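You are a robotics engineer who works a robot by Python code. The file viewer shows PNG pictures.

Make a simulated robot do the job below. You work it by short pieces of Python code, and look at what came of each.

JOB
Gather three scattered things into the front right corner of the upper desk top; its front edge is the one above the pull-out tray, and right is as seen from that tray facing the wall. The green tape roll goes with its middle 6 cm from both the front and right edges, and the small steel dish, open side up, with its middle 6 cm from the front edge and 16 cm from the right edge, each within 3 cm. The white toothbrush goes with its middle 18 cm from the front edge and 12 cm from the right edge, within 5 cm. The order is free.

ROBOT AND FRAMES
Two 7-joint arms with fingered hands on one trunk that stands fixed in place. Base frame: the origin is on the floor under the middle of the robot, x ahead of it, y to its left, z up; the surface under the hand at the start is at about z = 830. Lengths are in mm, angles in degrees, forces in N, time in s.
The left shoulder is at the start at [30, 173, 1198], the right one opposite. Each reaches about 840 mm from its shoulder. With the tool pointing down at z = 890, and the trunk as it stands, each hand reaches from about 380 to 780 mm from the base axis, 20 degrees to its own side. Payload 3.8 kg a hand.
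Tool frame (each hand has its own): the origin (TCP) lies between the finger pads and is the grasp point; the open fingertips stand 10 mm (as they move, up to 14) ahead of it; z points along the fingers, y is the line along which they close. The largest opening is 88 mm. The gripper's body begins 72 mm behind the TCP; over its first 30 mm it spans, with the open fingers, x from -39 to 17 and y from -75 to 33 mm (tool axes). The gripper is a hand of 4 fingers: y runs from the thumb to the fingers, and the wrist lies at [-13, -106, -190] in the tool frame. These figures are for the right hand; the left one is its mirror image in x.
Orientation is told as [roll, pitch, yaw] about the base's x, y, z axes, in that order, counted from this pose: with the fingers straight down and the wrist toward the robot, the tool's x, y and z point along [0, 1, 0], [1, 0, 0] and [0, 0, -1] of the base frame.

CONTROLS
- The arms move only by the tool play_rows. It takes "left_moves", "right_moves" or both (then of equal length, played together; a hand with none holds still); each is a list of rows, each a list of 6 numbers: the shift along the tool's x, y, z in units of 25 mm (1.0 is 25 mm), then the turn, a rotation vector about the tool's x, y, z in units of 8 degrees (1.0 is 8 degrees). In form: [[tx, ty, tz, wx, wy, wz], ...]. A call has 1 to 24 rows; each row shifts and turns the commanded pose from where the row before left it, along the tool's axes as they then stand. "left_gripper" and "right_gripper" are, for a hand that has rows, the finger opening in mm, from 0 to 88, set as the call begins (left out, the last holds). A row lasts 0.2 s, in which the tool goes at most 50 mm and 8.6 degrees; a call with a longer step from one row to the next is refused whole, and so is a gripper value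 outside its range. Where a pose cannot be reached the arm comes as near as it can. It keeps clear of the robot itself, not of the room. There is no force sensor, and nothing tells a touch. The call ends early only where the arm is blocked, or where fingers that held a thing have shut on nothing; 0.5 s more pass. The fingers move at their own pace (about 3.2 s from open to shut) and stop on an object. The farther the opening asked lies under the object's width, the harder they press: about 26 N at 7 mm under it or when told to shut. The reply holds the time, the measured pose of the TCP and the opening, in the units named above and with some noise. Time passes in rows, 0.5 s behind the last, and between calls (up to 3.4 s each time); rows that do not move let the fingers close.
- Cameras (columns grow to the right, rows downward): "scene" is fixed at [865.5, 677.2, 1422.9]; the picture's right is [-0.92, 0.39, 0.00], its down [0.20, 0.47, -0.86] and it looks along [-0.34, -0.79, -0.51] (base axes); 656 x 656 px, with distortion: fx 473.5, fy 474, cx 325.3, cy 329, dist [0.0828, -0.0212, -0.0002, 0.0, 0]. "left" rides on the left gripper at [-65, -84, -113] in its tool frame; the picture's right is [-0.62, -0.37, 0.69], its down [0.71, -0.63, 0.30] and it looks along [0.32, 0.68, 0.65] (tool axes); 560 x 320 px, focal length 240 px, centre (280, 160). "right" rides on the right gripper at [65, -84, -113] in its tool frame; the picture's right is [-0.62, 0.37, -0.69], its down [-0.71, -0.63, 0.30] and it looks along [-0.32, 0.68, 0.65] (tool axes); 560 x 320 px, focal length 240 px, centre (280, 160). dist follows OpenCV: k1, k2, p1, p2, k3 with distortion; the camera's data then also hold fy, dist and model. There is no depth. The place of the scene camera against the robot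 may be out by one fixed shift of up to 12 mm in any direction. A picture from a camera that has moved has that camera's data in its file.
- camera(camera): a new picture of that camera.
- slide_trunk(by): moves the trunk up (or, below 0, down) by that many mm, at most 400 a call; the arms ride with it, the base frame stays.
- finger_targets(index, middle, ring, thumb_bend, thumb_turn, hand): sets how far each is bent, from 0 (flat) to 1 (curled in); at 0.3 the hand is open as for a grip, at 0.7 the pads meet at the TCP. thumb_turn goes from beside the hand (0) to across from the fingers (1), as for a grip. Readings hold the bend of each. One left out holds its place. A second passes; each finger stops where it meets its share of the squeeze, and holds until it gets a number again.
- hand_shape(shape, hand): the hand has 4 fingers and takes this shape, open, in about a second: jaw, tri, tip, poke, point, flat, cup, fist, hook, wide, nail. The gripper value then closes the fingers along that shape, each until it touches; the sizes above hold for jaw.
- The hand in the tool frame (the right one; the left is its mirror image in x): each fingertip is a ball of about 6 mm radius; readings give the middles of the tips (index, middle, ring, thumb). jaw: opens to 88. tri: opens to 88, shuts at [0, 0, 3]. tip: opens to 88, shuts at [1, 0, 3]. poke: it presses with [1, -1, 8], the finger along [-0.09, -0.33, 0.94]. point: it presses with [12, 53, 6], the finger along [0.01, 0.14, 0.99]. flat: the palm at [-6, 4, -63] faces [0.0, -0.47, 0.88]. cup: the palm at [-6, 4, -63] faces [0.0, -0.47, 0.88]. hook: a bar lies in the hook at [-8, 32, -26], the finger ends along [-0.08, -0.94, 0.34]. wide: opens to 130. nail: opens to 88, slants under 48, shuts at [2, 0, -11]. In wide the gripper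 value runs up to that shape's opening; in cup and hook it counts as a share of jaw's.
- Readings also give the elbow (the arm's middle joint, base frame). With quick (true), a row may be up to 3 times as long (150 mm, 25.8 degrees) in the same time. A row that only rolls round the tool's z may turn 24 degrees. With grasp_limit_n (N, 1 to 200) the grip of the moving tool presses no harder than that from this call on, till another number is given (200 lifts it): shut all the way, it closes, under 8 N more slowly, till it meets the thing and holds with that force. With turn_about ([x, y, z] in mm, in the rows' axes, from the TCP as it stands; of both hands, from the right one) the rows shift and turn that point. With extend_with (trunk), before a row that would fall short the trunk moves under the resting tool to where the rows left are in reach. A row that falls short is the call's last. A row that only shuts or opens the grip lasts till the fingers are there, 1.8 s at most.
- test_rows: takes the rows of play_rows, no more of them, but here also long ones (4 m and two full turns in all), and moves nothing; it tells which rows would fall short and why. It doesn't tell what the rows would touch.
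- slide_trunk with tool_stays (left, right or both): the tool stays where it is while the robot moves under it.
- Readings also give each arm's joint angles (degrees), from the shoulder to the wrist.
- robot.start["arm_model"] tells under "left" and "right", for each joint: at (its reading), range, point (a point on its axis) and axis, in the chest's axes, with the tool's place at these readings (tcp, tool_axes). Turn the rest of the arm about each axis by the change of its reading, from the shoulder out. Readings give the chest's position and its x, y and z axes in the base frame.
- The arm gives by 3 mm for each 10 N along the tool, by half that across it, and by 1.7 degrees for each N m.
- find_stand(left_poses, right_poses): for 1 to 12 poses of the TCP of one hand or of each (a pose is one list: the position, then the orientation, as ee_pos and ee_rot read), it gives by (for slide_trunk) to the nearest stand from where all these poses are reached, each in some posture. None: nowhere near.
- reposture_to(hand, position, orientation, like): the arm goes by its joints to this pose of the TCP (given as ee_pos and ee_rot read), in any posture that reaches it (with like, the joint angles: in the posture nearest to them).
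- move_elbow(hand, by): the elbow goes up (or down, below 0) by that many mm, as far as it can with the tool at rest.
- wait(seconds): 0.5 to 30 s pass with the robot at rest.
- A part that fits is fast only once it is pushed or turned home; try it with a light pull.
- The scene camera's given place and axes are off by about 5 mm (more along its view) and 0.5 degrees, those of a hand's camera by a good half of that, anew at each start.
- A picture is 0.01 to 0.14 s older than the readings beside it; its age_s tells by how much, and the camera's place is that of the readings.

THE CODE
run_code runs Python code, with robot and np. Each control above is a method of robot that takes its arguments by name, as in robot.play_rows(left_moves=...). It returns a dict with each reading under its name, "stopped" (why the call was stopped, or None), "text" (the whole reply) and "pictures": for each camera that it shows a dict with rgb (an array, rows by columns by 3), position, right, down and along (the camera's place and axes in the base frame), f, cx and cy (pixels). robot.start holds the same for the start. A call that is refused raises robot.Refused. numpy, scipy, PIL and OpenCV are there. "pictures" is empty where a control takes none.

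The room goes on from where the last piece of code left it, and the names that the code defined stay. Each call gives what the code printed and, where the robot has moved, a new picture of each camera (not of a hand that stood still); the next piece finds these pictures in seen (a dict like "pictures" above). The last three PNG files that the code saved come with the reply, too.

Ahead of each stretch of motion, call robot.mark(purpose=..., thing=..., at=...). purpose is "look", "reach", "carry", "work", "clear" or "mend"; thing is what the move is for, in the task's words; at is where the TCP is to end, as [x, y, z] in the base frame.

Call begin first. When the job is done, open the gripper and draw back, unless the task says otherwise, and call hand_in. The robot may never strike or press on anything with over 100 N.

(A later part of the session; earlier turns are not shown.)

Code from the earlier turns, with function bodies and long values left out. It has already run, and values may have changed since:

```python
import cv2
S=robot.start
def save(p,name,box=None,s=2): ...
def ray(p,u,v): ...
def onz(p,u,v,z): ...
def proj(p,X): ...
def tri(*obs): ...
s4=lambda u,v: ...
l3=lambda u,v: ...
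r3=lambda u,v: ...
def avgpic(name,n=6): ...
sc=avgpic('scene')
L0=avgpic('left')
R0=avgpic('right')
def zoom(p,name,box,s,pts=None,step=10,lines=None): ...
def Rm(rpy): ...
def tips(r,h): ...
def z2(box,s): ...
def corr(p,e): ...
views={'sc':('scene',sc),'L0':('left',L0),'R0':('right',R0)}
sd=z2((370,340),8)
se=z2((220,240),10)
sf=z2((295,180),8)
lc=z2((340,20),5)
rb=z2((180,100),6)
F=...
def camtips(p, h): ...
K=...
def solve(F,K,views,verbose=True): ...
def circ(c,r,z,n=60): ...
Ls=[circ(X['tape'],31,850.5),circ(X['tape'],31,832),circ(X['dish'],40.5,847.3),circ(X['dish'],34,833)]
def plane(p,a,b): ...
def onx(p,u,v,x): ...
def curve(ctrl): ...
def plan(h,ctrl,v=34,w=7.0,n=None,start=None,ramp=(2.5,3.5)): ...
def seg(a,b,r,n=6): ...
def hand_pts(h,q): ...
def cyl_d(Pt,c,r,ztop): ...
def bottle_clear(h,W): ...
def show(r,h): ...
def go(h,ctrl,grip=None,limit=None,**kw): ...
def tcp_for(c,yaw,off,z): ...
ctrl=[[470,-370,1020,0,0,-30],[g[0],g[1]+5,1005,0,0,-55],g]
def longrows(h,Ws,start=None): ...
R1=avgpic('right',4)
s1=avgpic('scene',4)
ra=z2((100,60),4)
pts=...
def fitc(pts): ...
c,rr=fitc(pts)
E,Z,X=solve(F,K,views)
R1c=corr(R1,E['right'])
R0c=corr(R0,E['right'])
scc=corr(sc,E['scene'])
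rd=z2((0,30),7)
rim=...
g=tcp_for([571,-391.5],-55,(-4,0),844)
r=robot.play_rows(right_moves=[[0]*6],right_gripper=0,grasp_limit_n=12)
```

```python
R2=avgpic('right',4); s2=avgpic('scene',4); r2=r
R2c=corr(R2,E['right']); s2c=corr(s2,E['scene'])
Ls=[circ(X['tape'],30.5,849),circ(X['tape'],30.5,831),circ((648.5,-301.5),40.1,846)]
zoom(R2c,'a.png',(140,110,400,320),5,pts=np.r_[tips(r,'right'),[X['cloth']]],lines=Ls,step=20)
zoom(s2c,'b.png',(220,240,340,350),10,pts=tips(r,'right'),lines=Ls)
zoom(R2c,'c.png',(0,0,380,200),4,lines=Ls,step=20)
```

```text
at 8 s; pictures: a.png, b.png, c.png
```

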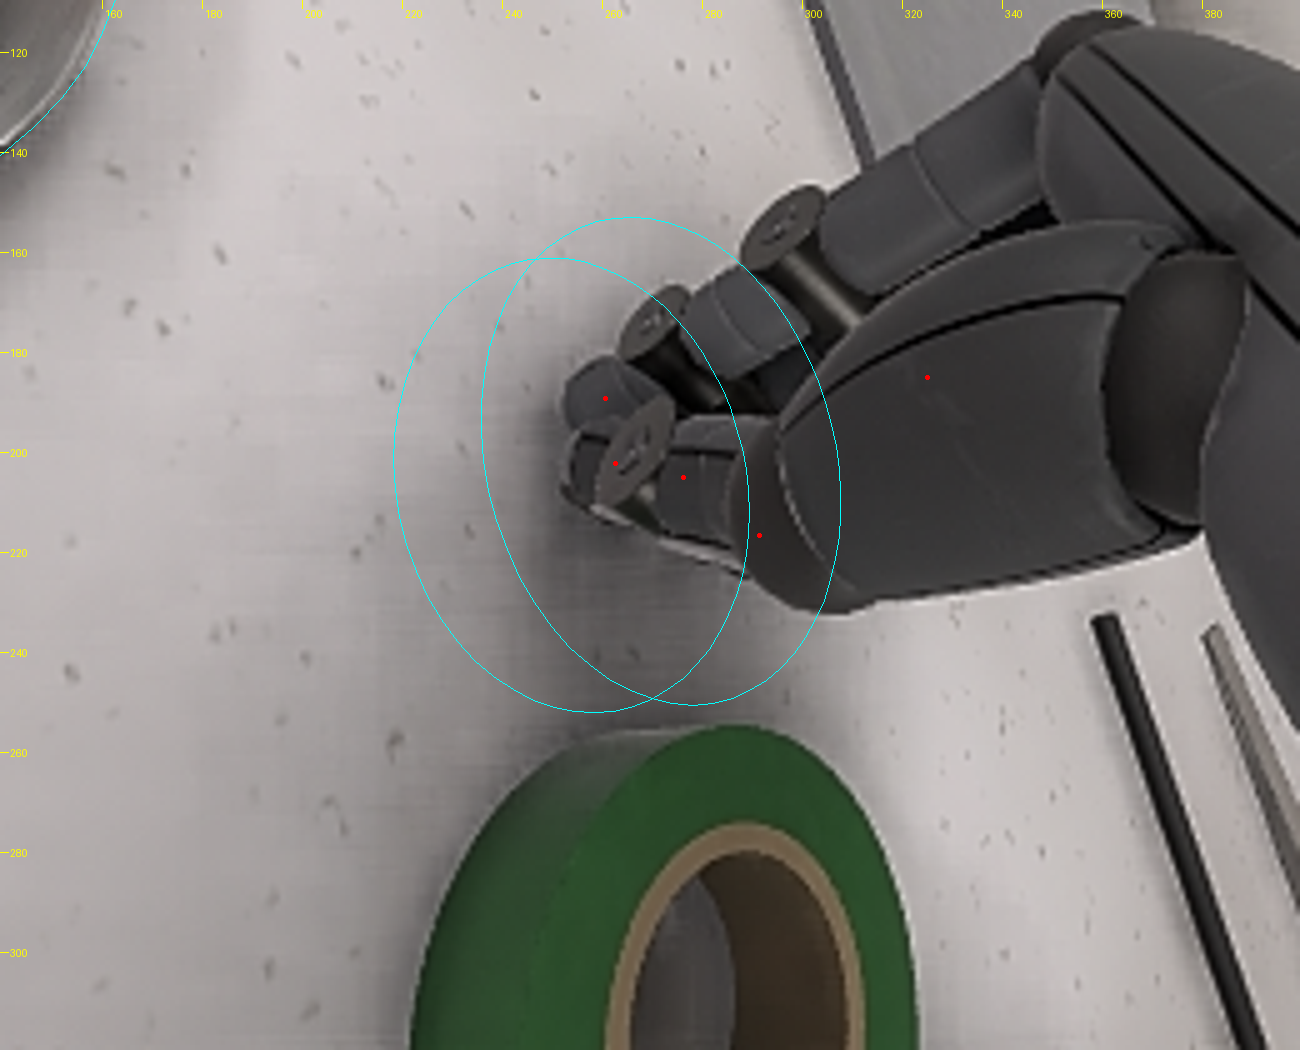

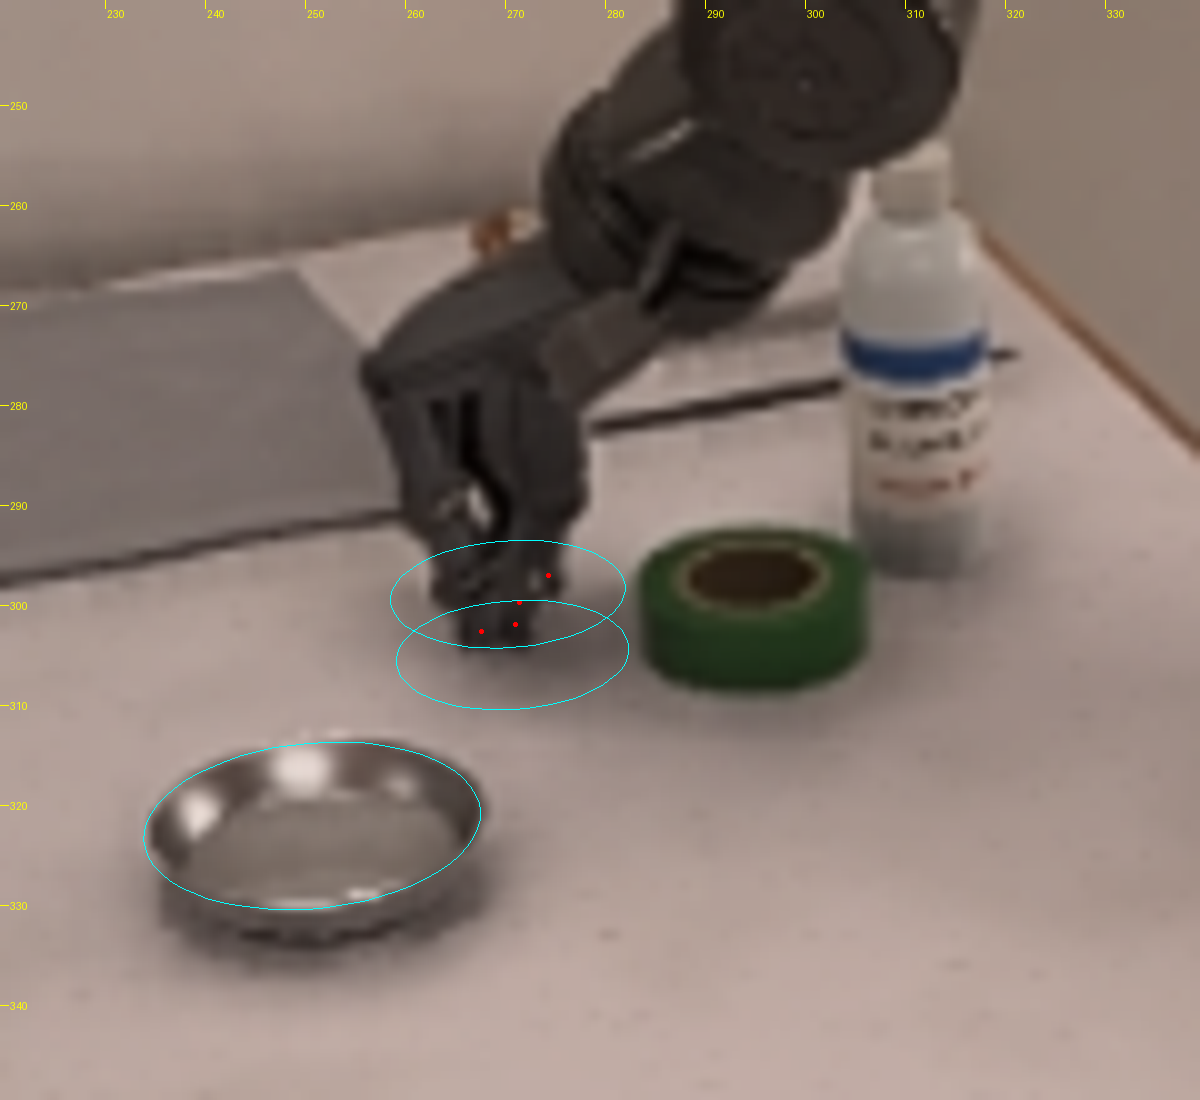

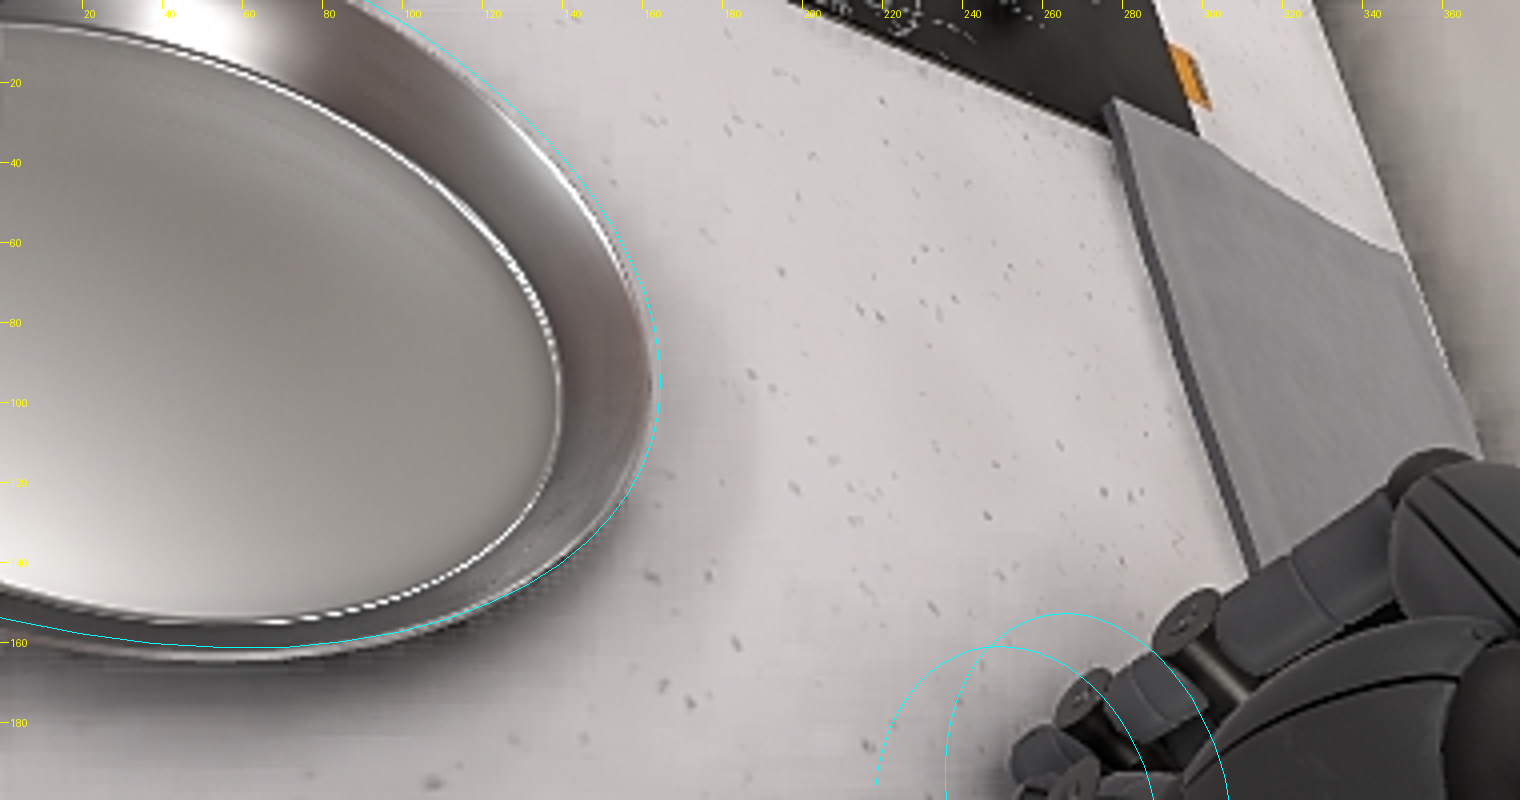

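```python
rg=z2((140,110),5)
outer=[(738,724),(820,755),(880,850),(912,960),(920,1040),(640,775),(575,880)]
core=[(744,822),(800,845),(845,920),(866,1040),(680,850),(625,940),(604,1040)]
hole=[(745,850),(800,880),(835,950),(848,1040),(690,873),(645,950),(630,1040)]
for nm,ps in(('outer',outer),('core',core),('hole',hole)): print(nm,fitc(np.array([onz(R2c,*rg(*p),849) for p in ps])))
print('scene',onz(s2c,*se(752,576),849), 'bottle',X['bottle'])
# speck check of the desk height
rh=z2((0,0),4)
for a,b in [((563,330),(680,65)),((459,333),(534,95)),((209,485),(163,328)),((382,458),(384,381))]:
    print(tri((R1c,*ra(*a)),(R2c,*rg(*b))))
def ony(p,u,v,y):
    o,d=ray(p,u,v); return o+d*(y-o[1])/d[1]
for p in [(850,285),(1062,445),(900,190),(945,360)]: print(ony(scc,*sf(*p),59)-np.array(S['left_ee_pos']))
```

```text
outer (array([ 509.9, -376.4]), np.float64(29.655834863431217))
core (array([ 509.4, -375.1]), np.float64(20.301811634656648))
hole (array([ 509.8, -375.2]), np.float64(16.980455591649115))
scene [ 509.3 -376.   849. ] bottle [ 449.8 -405.8  966.6]
(array([ 634.5, -446.3,  823.1]), [0.3, 0.3])
(array([ 642.1, -434.4,  796.7]), [2.5, 2.5])
(array([ 628.3, -397. ,  707.1]), [3.7, 3.7])
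(array([ 596.3, -365. ,  846.9]), [11.8, 11.8])
[-17.9  13.3 130.1]
[-71.1  13.3  89.8]
[-27.3  13.3 147.2]
[-41.1  13.3 111.9]
at 8 s; pictures: none, as the robot has not moved
```

```python
def ortho(p,xr,yr,z,res=.5):
    xs=np.arange(xr[1],xr[0],-res); ys=np.arange(yr[1],yr[0],-res)
    YY,XX=np.meshgrid(ys,xs); uv=proj(p,np.c_[XX.ravel(),YY.ravel(),np.full(XX.size,z)]).astype(np.float32)
    return cv2.remap(p['rgb'],uv[:,0].reshape(XX.shape),uv[:,1].reshape(XX.shape),cv2.INTER_CUBIC)
def hp(im):
    g=im.astype(np.float32).mean(2); return np.clip(cv2.GaussianBlur(g,(0,0),1.5)-cv2.GaussianBlur(g,(0,0),6),-15,15)
def shift(p,q,xr,yr,z):
    a=hp(ortho(p,xr,yr,z)); b=hp(ortho(q,xr,yr,z)); m=16
    c=cv2.matchTemplate(a,b[m:-m,m:-m],cv2.TM_CCOEFF_NORMED); i,j=np.unravel_index(c.argmax(),c.shape); return (-(i-m)*.5,-(j-m)*.5,round(float(c.max()),2))
for z in (824,827,830,833,836):
    print(z,'R1-R2',shift(R1c,R2c,(605,690),(-440,-355),z),'R0-R1',shift(R0c,R1c,(535,595),(-352,-300),z),'R0-R2',shift(R0c,R2c,(535,595),(-352,-300),z))
for yw in(-45,-55,-65,-75):
    g=tcp_for([509.7,-375.6],yw,(0,-24),845); print(yw,g,bottle_clear('right',[g]))
```

```text
824 R1-R2 (np.float64(0.5), np.float64(-0.5), 0.9) R0-R1 (np.float64(5.0), np.float64(1.5), 0.63) R0-R2 (np.float64(6.0), np.float64(1.0), 0.26)
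827 R1-R2 (np.float64(1.0), np.float64(-1.0), 0.9) R0-R1 (np.float64(2.0), np.float64(1.0), 0.61) R0-R2 (np.float64(3.0), np.float64(-0.5), 0.22)
830 R1-R2 (np.float64(1.5), np.float64(-2.0), 0.91) R0-R1 (np.float64(-0.5), np.float64(0.0), 0.59) R0-R2 (np.float64(0.0), np.float64(-1.5), 0.19)
833 R1-R2 (np.float64(2.0), np.float64(-3.0), 0.86) R0-R1 (np.float64(-3.5), np.float64(-0.5), 0.56) R0-R2 (np.float64(-3.0), np.float64(-2.5), 0.16)
836 R1-R2 (np.float64(2.5), np.float64(-3.5), 0.79) R0-R1 (np.float64(-6.5), np.float64(-1.5), 0.53) R0-R2 (np.float64(-5.5), np.float64(-4.0), 0.11)
-45 [ 526.7 -392.6  845.     0.     0.   -45. ] [0.]
-55 [ 523.5 -395.3  845.     0.     0.   -55. ] [8.]
-65 [ 519.8 -397.4  845.     0.     0.   -65. ] [10.]
-75 [ 515.9 -398.8  845.     0.     0.   -75. ] [7.]
at 8 s; pictures: none, as the robot has not moved
```

```python
gt=tcp_for([509.8,-375.8],-65,(0,-23.5),843.5); gt[3]=-4
h=gt.copy(); h[2]=868
ctrl=[[574,-389,876,0,0,-55],[h[0]+3,h[1],884,-4,0,-65],h]
rows,W=plan('right',ctrl,v=18,ramp=(1.5,2.5)); print(W,bottle_clear('right',W),bottle_clear('right',[gt]))
robot.mark(purpose='mend',thing='green tape roll',at=gt[:3].round().tolist())
r=go('right',ctrl,grip=34,v=18,ramp=(1.5,2.5))
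R3=avgpic('right',4); s3=avgpic('scene',4)
R3c=corr(R3,E['right']); s3c=corr(s3,E['scene'])
Ls=[circ((509.8,-375.8),30,849),circ((509.8,-375.8),17,849)]
T=tips(r,'right'); print(T); Td=T.copy(); Td[:,2]=849
zoom(R3c,'a.png',(140,110,400,320),5,pts=np.r_[T,Td],lines=Ls,step=20)
zoom(s3c,'b.png',(240,210,360,330),9,pts=T,lines=Ls)
```

```text
[[ 574.  -389.2  849.5   -0.     0.   -55. ]
 [ 569.9 -389.7  865.3   -0.3    0.   -55.8]
 [ 558.6 -391.4  876.8   -1.2    0.   -58. ]
 [ 542.9 -393.9  880.6   -2.4    0.   -61.1]
 [ 527.  -396.3  878.4   -3.6    0.   -64. ]
 [ 520.6 -397.1  871.2   -4.     0.   -64.9]
 [ 519.7 -397.1  868.    -4.     0.   -65. ]] [42. 46. 48. 43. 30. 24. 23.] [16.]
7 rows
t 10.2 stopped None
  ee_pos [520.4, -397.9, 866.2]
  ee_rot [-4.0, 0.0, -65.0]
  finger_gap 32.8
  bend [0.55, 0.55, 0.55, 0.57, 1.0]
  fingertips [[5.3, 22.5, 3.5], [-9.4, 23.3, 3.4], [-23.5, 22.9, -0.1], [-0.8, -24.4, 1.6]]
  joint angles [-17.6, 79.3, -62.1, 91.4, 33.8, 8.7, 34.1]
  elbow [345.1, -125.4, 1263.0]
  cmd (array([ 519.7, -397.1,  868. ]), array([ -4.,   0., -65.])) chest [0.4, 0.2, 1196.6]
[[ 534.5 -416.2  862.3]
 [ 521.5 -423.1  863.5]
 [ 508.8 -428.6  867.9]
 [ 509.3 -376.2  864.7]]
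at 10 s; pictures: scene, right, a.png, b.png
```

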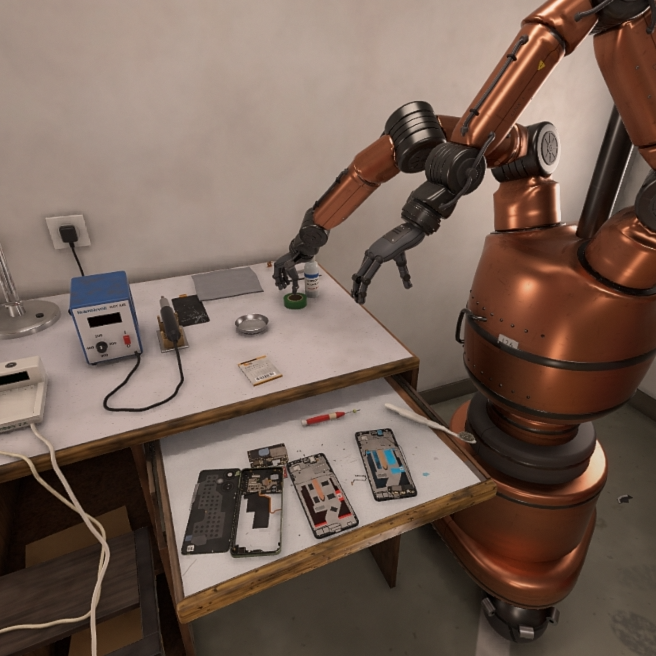

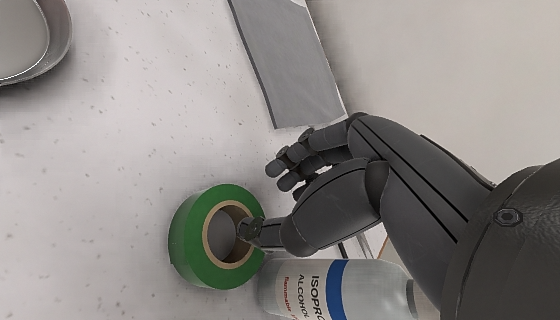

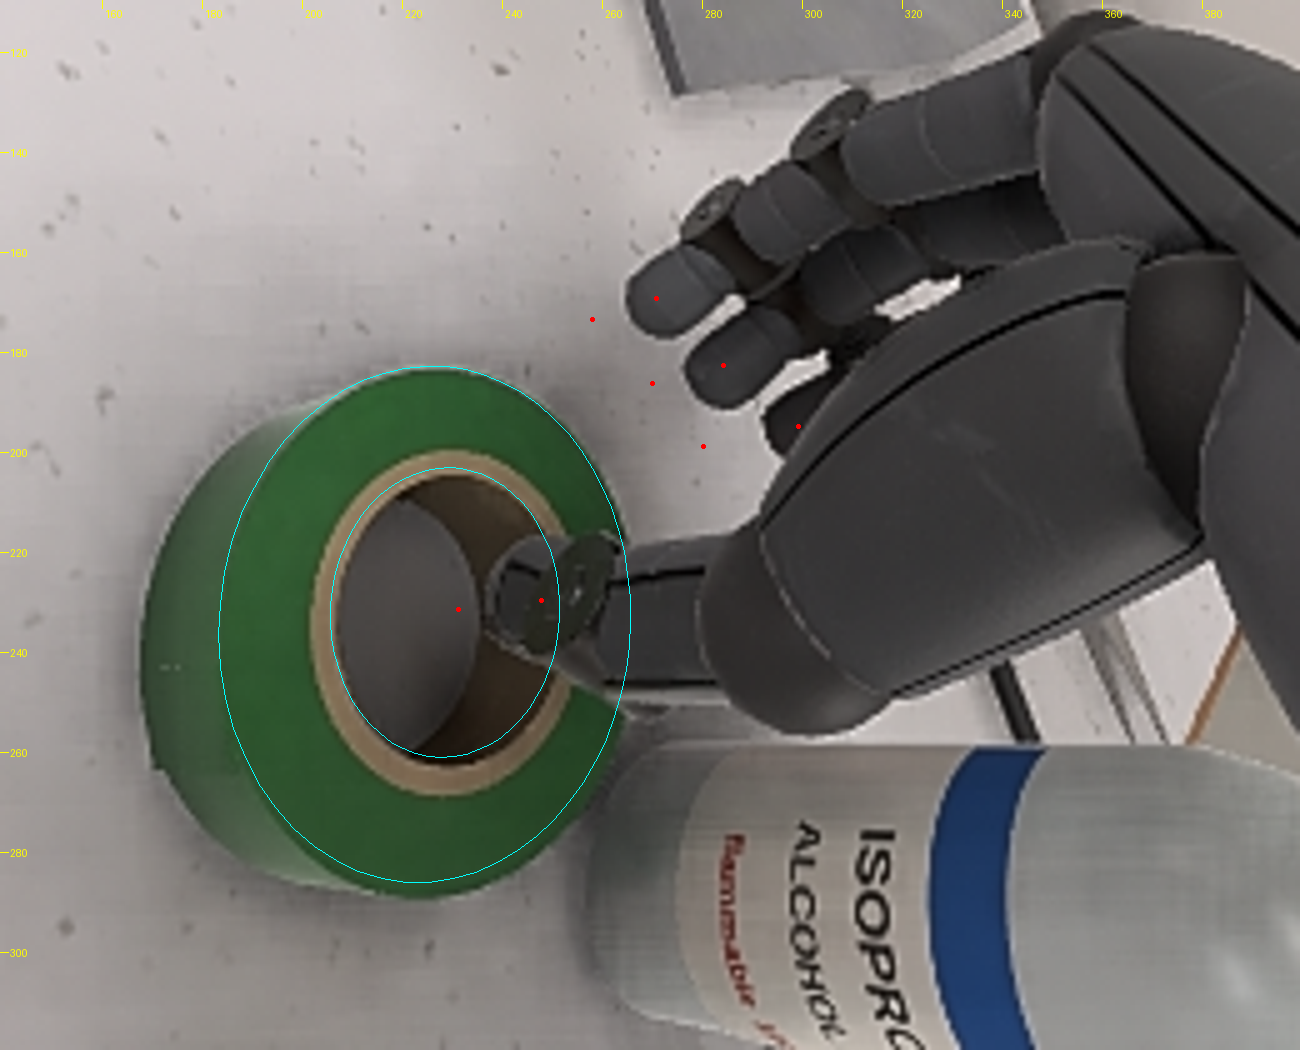

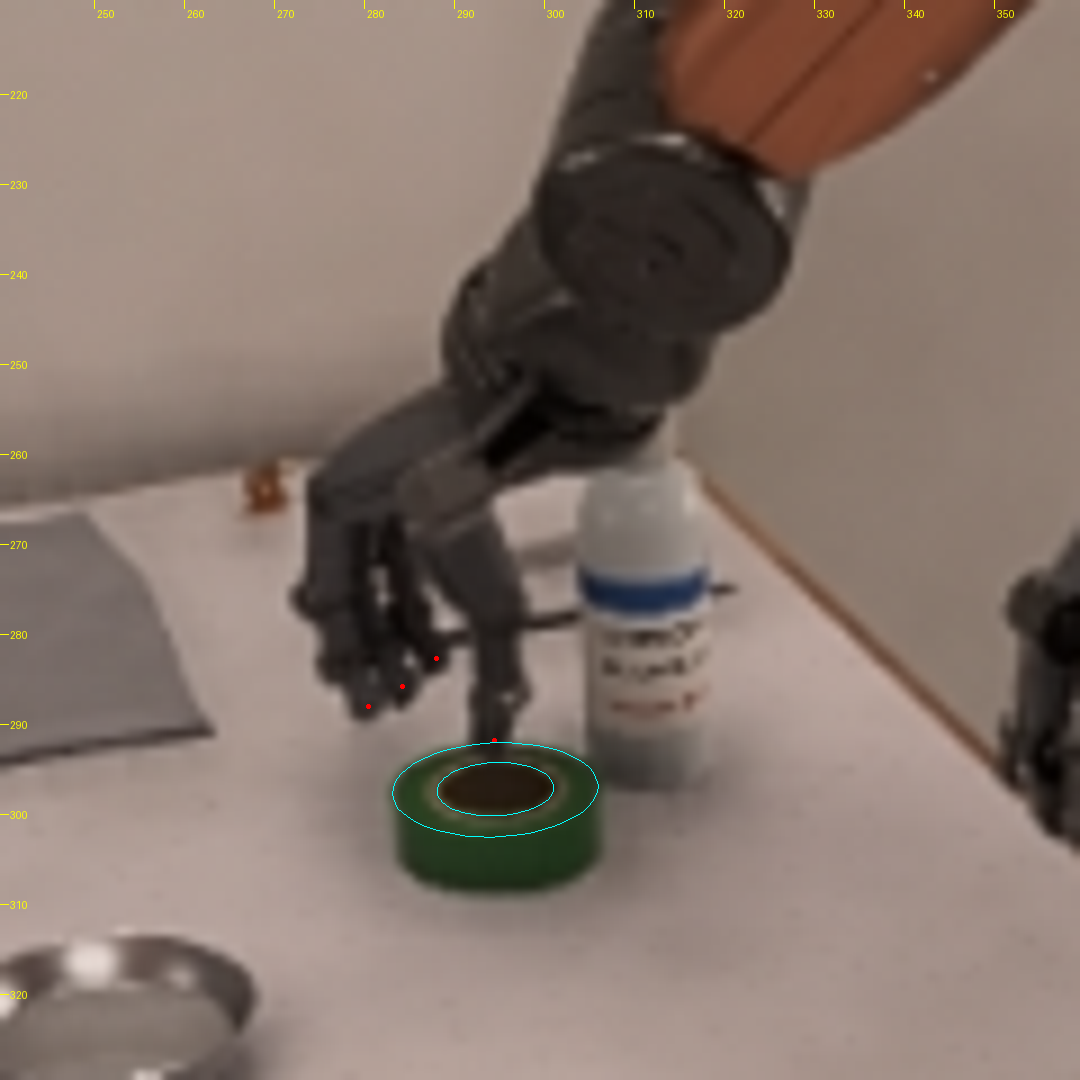

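```python
robot.mark(purpose='reach',thing='green tape roll',at=gt[:3].round().tolist())
r=go('right',[gt],v=12,ramp=(1.2,2))
r=robot.play_rows(right_moves=[[0]*6],right_gripper=5,grasp_limit_n=12); show(r,'right')
R4=avgpic('right',3); s4_=avgpic('scene',3)
T=tips(r,'right')
zoom(corr(R4,E['right']),'a.png',(140,110,400,320),5,pts=T,lines=Ls,step=20)
zoom(corr(s4_,E['scene']),'b.png',(240,210,360,330),9,pts=T,lines=Ls)
```

```text
4 rows
t 11.3 stopped None
  ee_pos [520.4, -397.5, 842.6]
  ee_rot [-4.0, 0.1, -65.0]
  finger_gap 32.8
  bend [0.55, 0.55, 0.55, 0.57, 1.0]
  fingertips [[5.3, 22.5, 3.5], [-9.4, 23.3, 3.4], [-23.5, 22.9, -0.1], [-0.8, -24.4, 1.6]]
  joint angles [-15.8, 82.4, -61.2, 89.0, 34.6, 8.0, 35.2]
  elbow [348.3, -128.4, 1240.6]
  cmd (array([ 519.7, -397.1,  843.5]), array([ -4.,   0., -65.])) chest [0.5, 0.2, 1196.6]
t 12.4 stopped None
  ee_pos [520.5, -397.5, 842.8]
  ee_rot [-4.0, 0.0, -65.0]
  finger_gap 9.8
  bend [0.66, 0.66, 0.7, 0.66, 1.0]
  fingertips [[5.0, 10.9, 2.9], [-9.3, 9.9, 3.4], [-22.3, 5.7, 0.2], [0.0, -9.6, 2.0]]
  joint angles [-15.8, 82.4, -61.2, 89.0, 34.6, 7.9, 35.2]
  elbow [348.3, -128.4, 1240.6]
  cmd (array([ 519.7, -397.1,  843.5]), array([ -4.,   0., -65.])) chest [0.5, 0.2, 1196.6]
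at 12 s; pictures: scene, right, a.png, b.png
```

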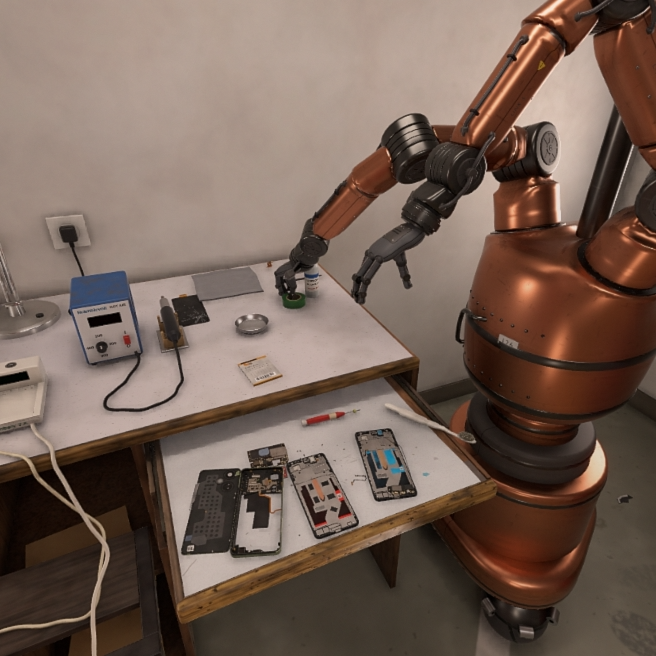

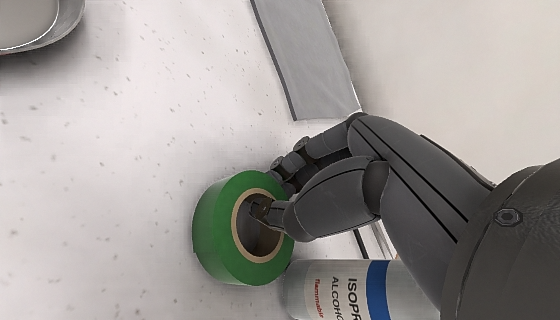

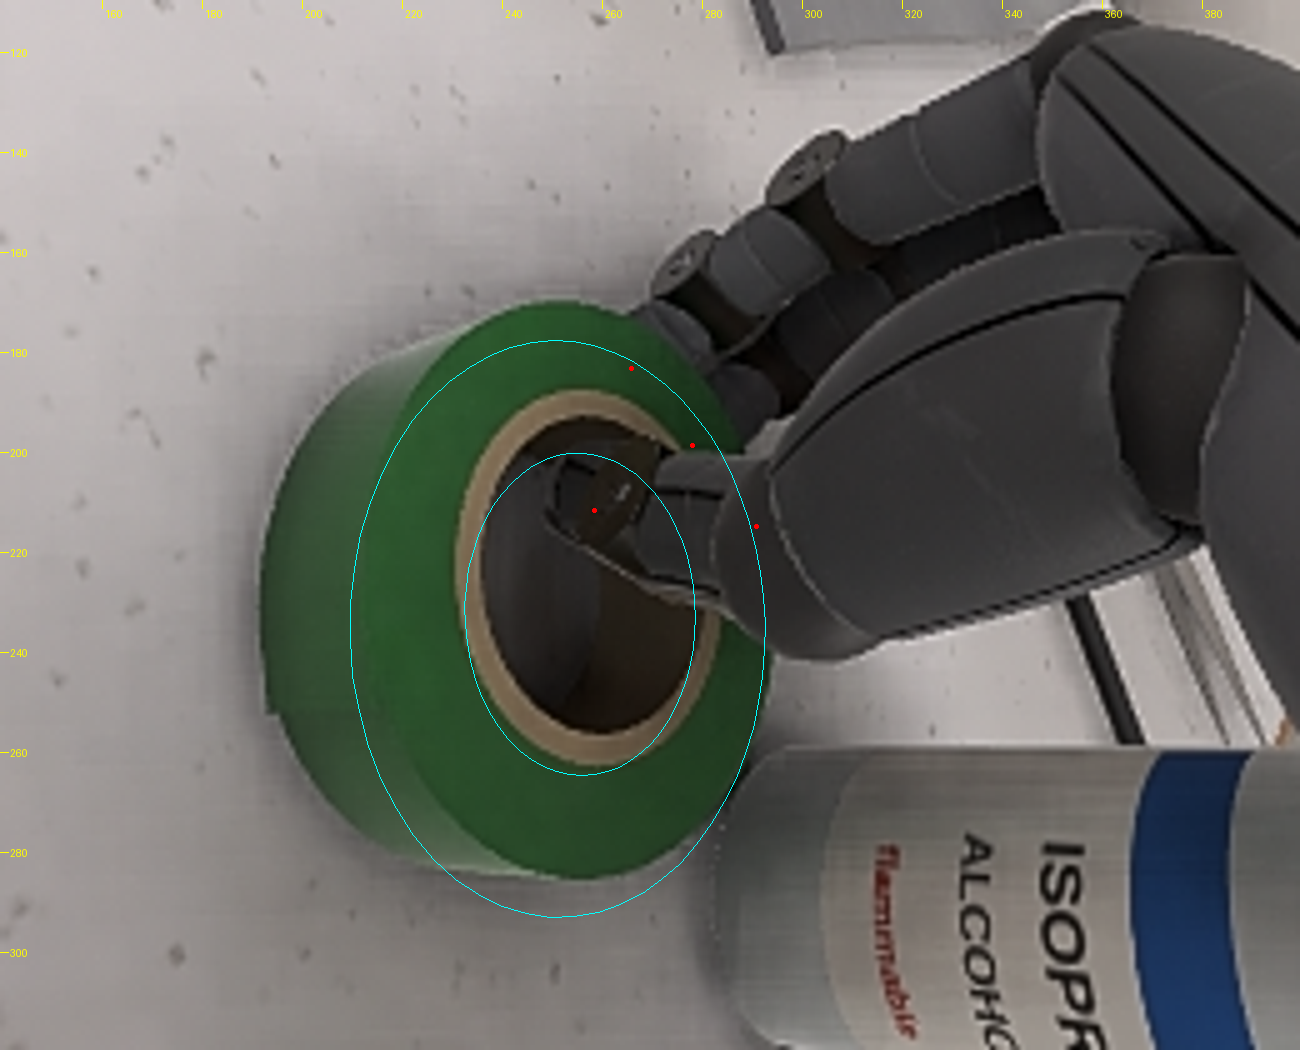

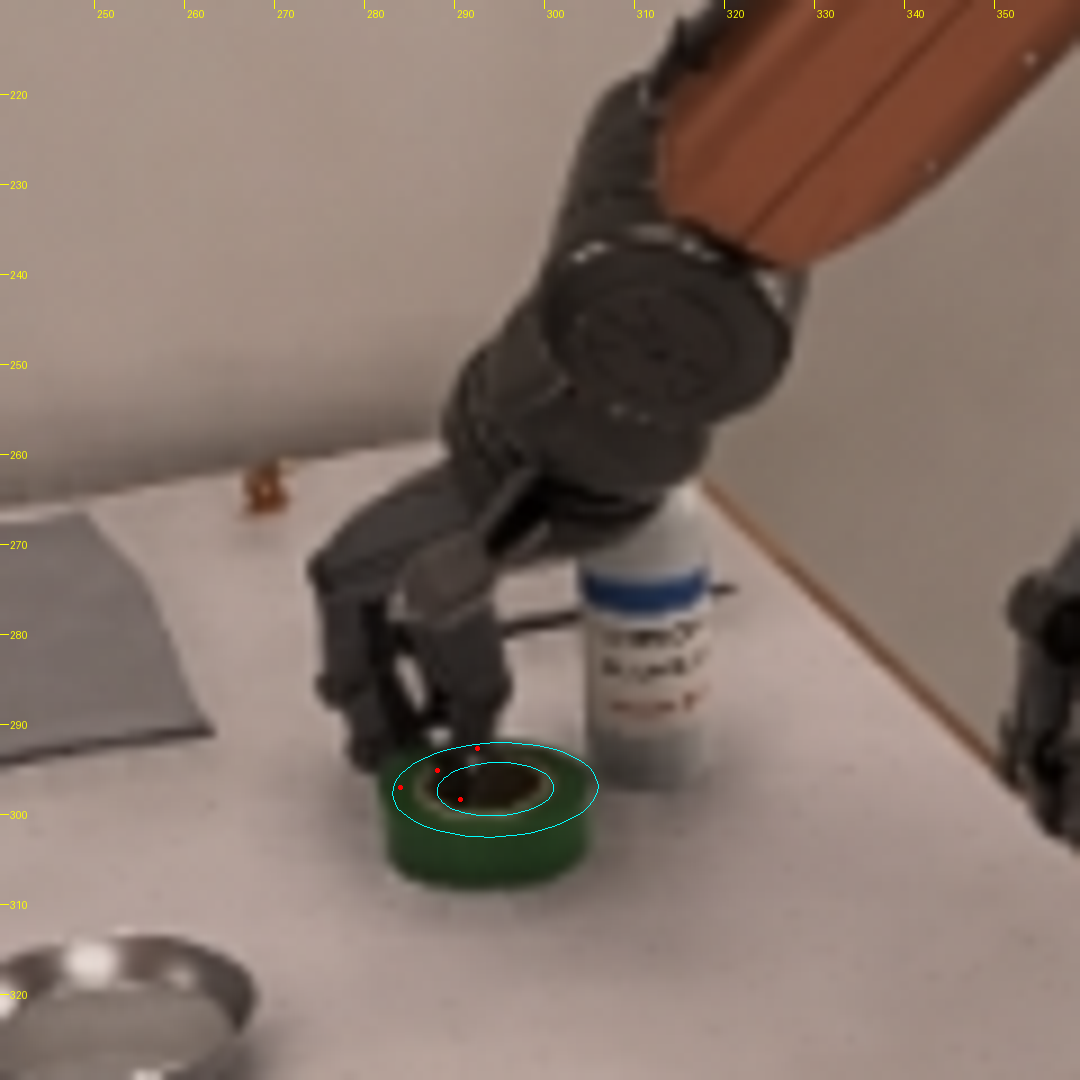

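```python
zd=830.0
L0c=corr(L0,E['left'])
print('outer corner',onz(scc,*sd(397,150),zd),'front',onz(L0c,*lc(0,385),zd-3),onz(L0c,*lc(1045,1268),zd-3),'right',onz(R0c,*rb(0,1115),zd))
pt=tcp_for([408,-86],5,(2,-22),843.8); pt[3]=-4
h=pt.copy(); h[2]=866
ctrl=[[523,-392,895,-4,0,-65],[500,-290,910,-4,0,-48],[h[0]+3,h[1]-8,905,-4,0,4],h]
rows,W=plan('right',ctrl,v=32); print(W,bottle_clear('right',W))
t=robot.test_rows(right_moves=rows)['text']; print(t)
if t.startswith('every'):
    robot.mark(purpose='carry',thing='green tape roll',at=pt[:3].round().tolist())
    r=go('right',ctrl,v=32)
    R5=avgpic('right',3); s5=avgpic('scene',3)
    edges=[np.array([[348,y,830] for y in np.linspace(-300,-26,20)]),np.array([[x,-26,830] for x in np.linspace(348,800,20)])]
    zoom(corr(R5,E['right']),'a.png',(0,0,560,320),3,lines=edges+[circ((408,-86),30,830)],step=20)
    zoom(corr(s5,E['scene']),'b.png',(310,260,440,390),8,lines=edges+[circ((408,-86),30,830)])
```

```text
outer corner [347.8 -26.9 830. ] front [759.3 -26.1 827. ] [403.8 -25.  827. ] right [ 347.5 -458.2  830. ]
[[ 520.1 -396.3  849.4   -4.     0.   -65. ]
 [ 520.4 -391.6  866.6   -4.     0.   -64.5]
 [ 518.2 -373.8  889.9   -4.     0.   -61.8]
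 [ 512.9 -347.1  901.4   -4.     0.   -57.5]
 [ 505.9 -318.3  905.1   -4.     0.   -52.3]
 [ 497.9 -289.7  907.    -4.     0.   -46.2]
 [ 489.4 -261.7  907.9   -4.     0.   -39.7]
 [ 481.  -235.2  908.1   -4.     0.   -33.2]
 [ 472.5 -209.8  907.9   -4.     0.   -26.7]
 [ 464.1 -185.   907.3   -4.     0.   -20.1]
 [ 455.7 -160.3  905.5   -4.     0.   -13.6]
 [ 447.2 -135.4  901.5   -4.     0.    -7.1]
 [ 438.4 -109.9  893.    -4.     0.    -0.6]
 [ 432.7  -93.5  880.9   -4.     0.     3.5]
 [ 430.5  -87.2  870.1   -4.     0.     4.8]
 [ 430.1  -86.1  866.    -4.     0.     5. ]] [ 18.  25.  32.  36.  45.  62.  83. 107. 132. 159. 186. 213. 241. 259.
 263. 263.]
every row is in reach
right fingertips at the last pose, as now bent (base frame): [[441.0, -81.0, 863.0], [441.0, -95.0, 864.0], [438.0, -109.0, 867.0], [421.0, -87.0, 864.0]]
16 rows
t 16.0 stopped None
  ee_pos [430.3, -85.0, 866.7]
  ee_rot [-3.8, -0.1, 4.7]
  finger_gap 9.1
  bend [0.66, 0.66, 0.7, 0.67, 1.0]
  fingertips [[5.0, 10.9, 2.9], [-9.3, 9.9, 3.4], [-22.3, 5.7, 0.2], [0.0, -9.6, 2.0]]
  joint angles [-36.8, 66.3, -32.2, 128.3, 5.9, -38.0, 11.5]
  elbow [286.1, -50.4, 1352.9]
  cmd (array([430.1, -86.1, 866. ]), array([-4.,  0.,  5.])) chest [0.5, 0.3, 1196.5]
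at 16 s; pictures: scene, right, a.png, b.png
```

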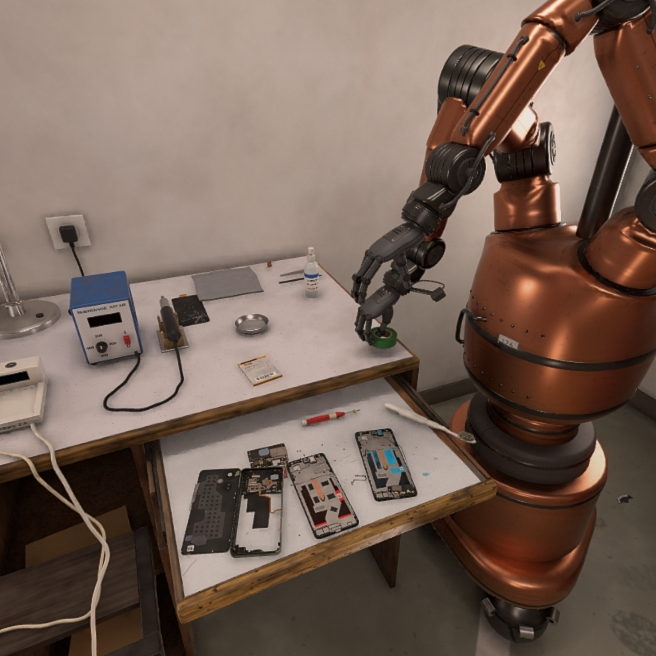

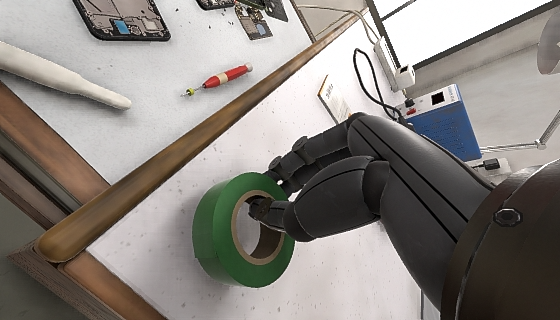

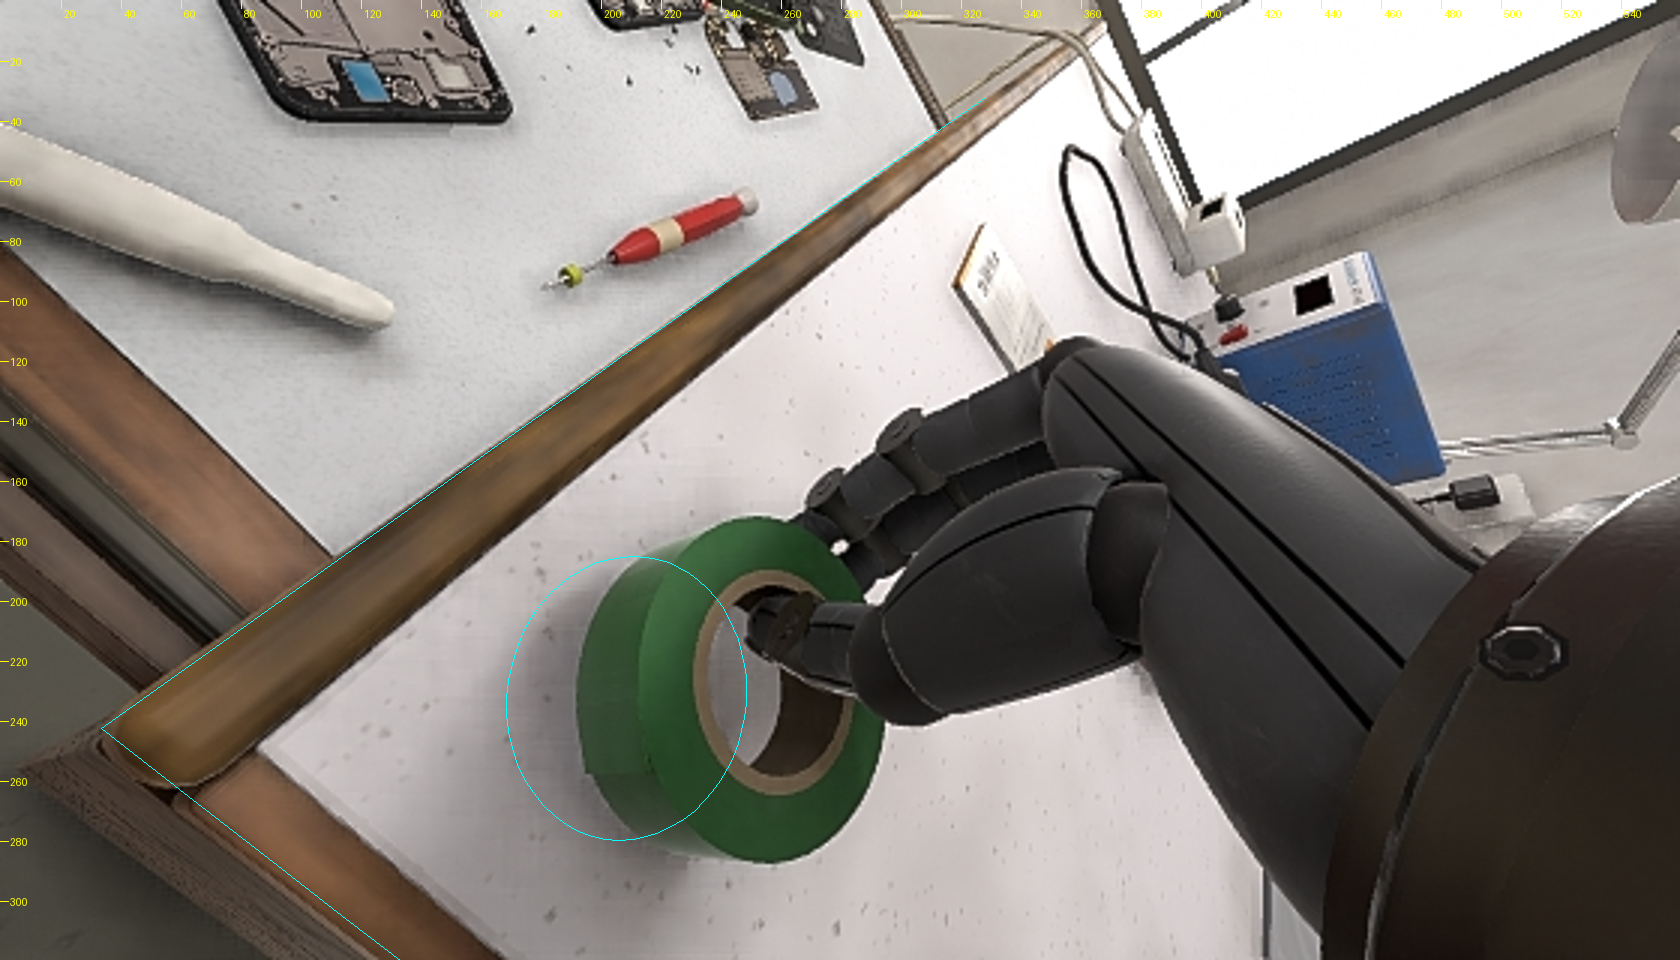

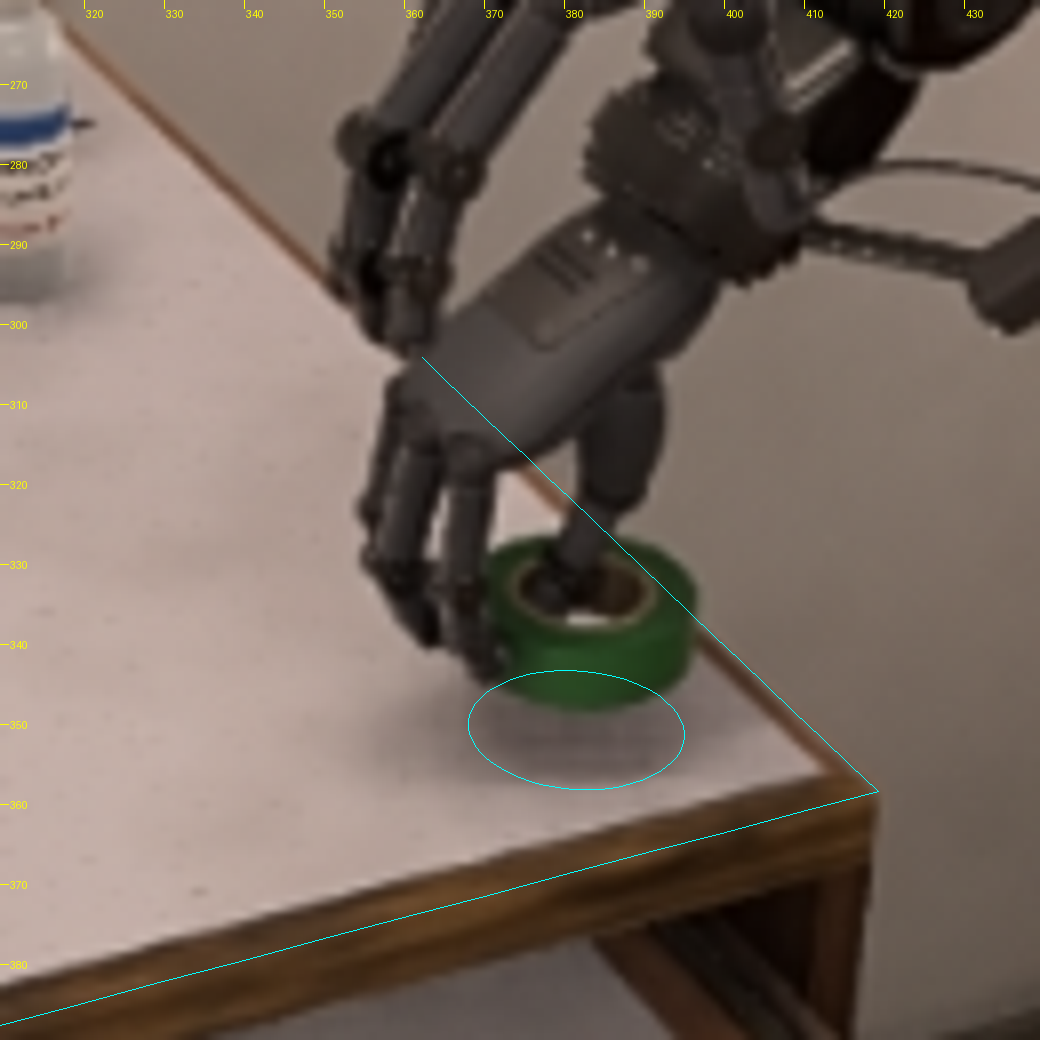

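```python
r=go('right',[pt],v=10,ramp=(1.2,2.2))
robot.mark(purpose='clear',thing='green tape roll',at=[430,-86,875])
r=robot.play_rows(right_moves=[[0]*6],right_gripper=30); print(r['right_finger_gap'],r['time'])
R6=avgpic('right',2)
up=pt.copy(); up[2]=872
r=go('right',[up],n=2,ramp=(1.2,.5))
gd=tcp_for([647.5,-300.5],10,(-2,0),841.5)
h=gd.copy(); h[2]=872
ctrl=[[445,-100,915,-3,0,5],[h[0]-8,h[1]+8,925,0,0,10],h]
robot.mark(purpose='reach',thing='small steel dish',at=gd[:3].round().tolist())
r=go('right',ctrl,grip=88,v=34,ramp=(1.5,3.5))
R7=avgpic('right',4); s7=avgpic('scene',4); r7=r
R7c=corr(R7,E['right']); s7c=corr(s7,E['scene'])
T=tips(r,'right'); Td=T.copy(); Td[:,2]=846
zoom(R7c,'a.png',(140,110,400,320),5,pts=np.r_[T,Td],lines=[circ((647.5,-300.5),40.1,845.5)],step=20)
zoom(s7c,'b.png',(210,240,440,390),6,pts=T,lines=edges+[circ((408,-86),30,849)])
```

```text
4 rows
t 17.1 stopped None
  ee_pos [431.3, -86.0, 842.2]
  ee_rot [-3.8, 0.0, 4.6]
  finger_gap 9.1
  bend [0.66, 0.66, 0.7, 0.67, 1.0]
  fingertips [[5.0, 10.9, 2.9], [-9.3, 9.9, 3.4], [-22.3, 5.7, 0.2], [0.0, -9.6, 2.0]]
  joint angles [-34.8, 70.5, -31.0, 125.8, 6.3, -40.0, 11.9]
  elbow [298.6, -42.5, 1328.3]
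  cmd (array([430.1, -86.1, 843.8]), array([-4.,  0.,  5.])) chest [0.5, 0.3, 1196.5]
29.0 18.3
2 rows
t 19.1 stopped None
  ee_pos [429.7, -86.8, 871.9]
  ee_rot [-3.8, -0.1, 4.6]
  finger_gap 29.2
  bend [0.57, 0.56, 0.56, 0.57, 1.0]
  fingertips [[5.4, 21.4, 2.4], [-9.6, 20.9, 3.2], [-23.3, 20.8, -0.3], [0.0, -21.1, 1.7]]
  joint angles [-37.4, 65.5, -32.9, 128.8, 5.2, -37.5, 12.1]
  elbow [284.1, -49.0, 1352.8]
  cmd (array([430.1, -86.1, 872. ]), array([-4.,  0.,  5.])) chest [0.2, 0.2, 1196.9]
13 rows
t 22.3 stopped None
  ee_pos [648.1, -299.8, 869.2]
  ee_rot [0.0, -0.1, 9.7]
  finger_gap 86.3
  bend [0.31, 0.3, 0.3, 0.3, 0.97]
  fingertips [[4.9, 49.3, 2.3], [-9.1, 49.9, 3.0], [-23.0, 49.5, -0.1], [-0.5, -50.3, 0.9]]
  joint angles [29.8, 66.8, 17.1, 67.4, -46.3, 11.7, -2.1]
  elbow [302.6, -345.6, 1238.0]
  cmd (array([ 647.2, -298.5,  872. ]), array([ 0.,  0., 10.])) chest [0.5, 0.1, 1196.9]
at 22 s; pictures: scene, right, a.png, b.png
```

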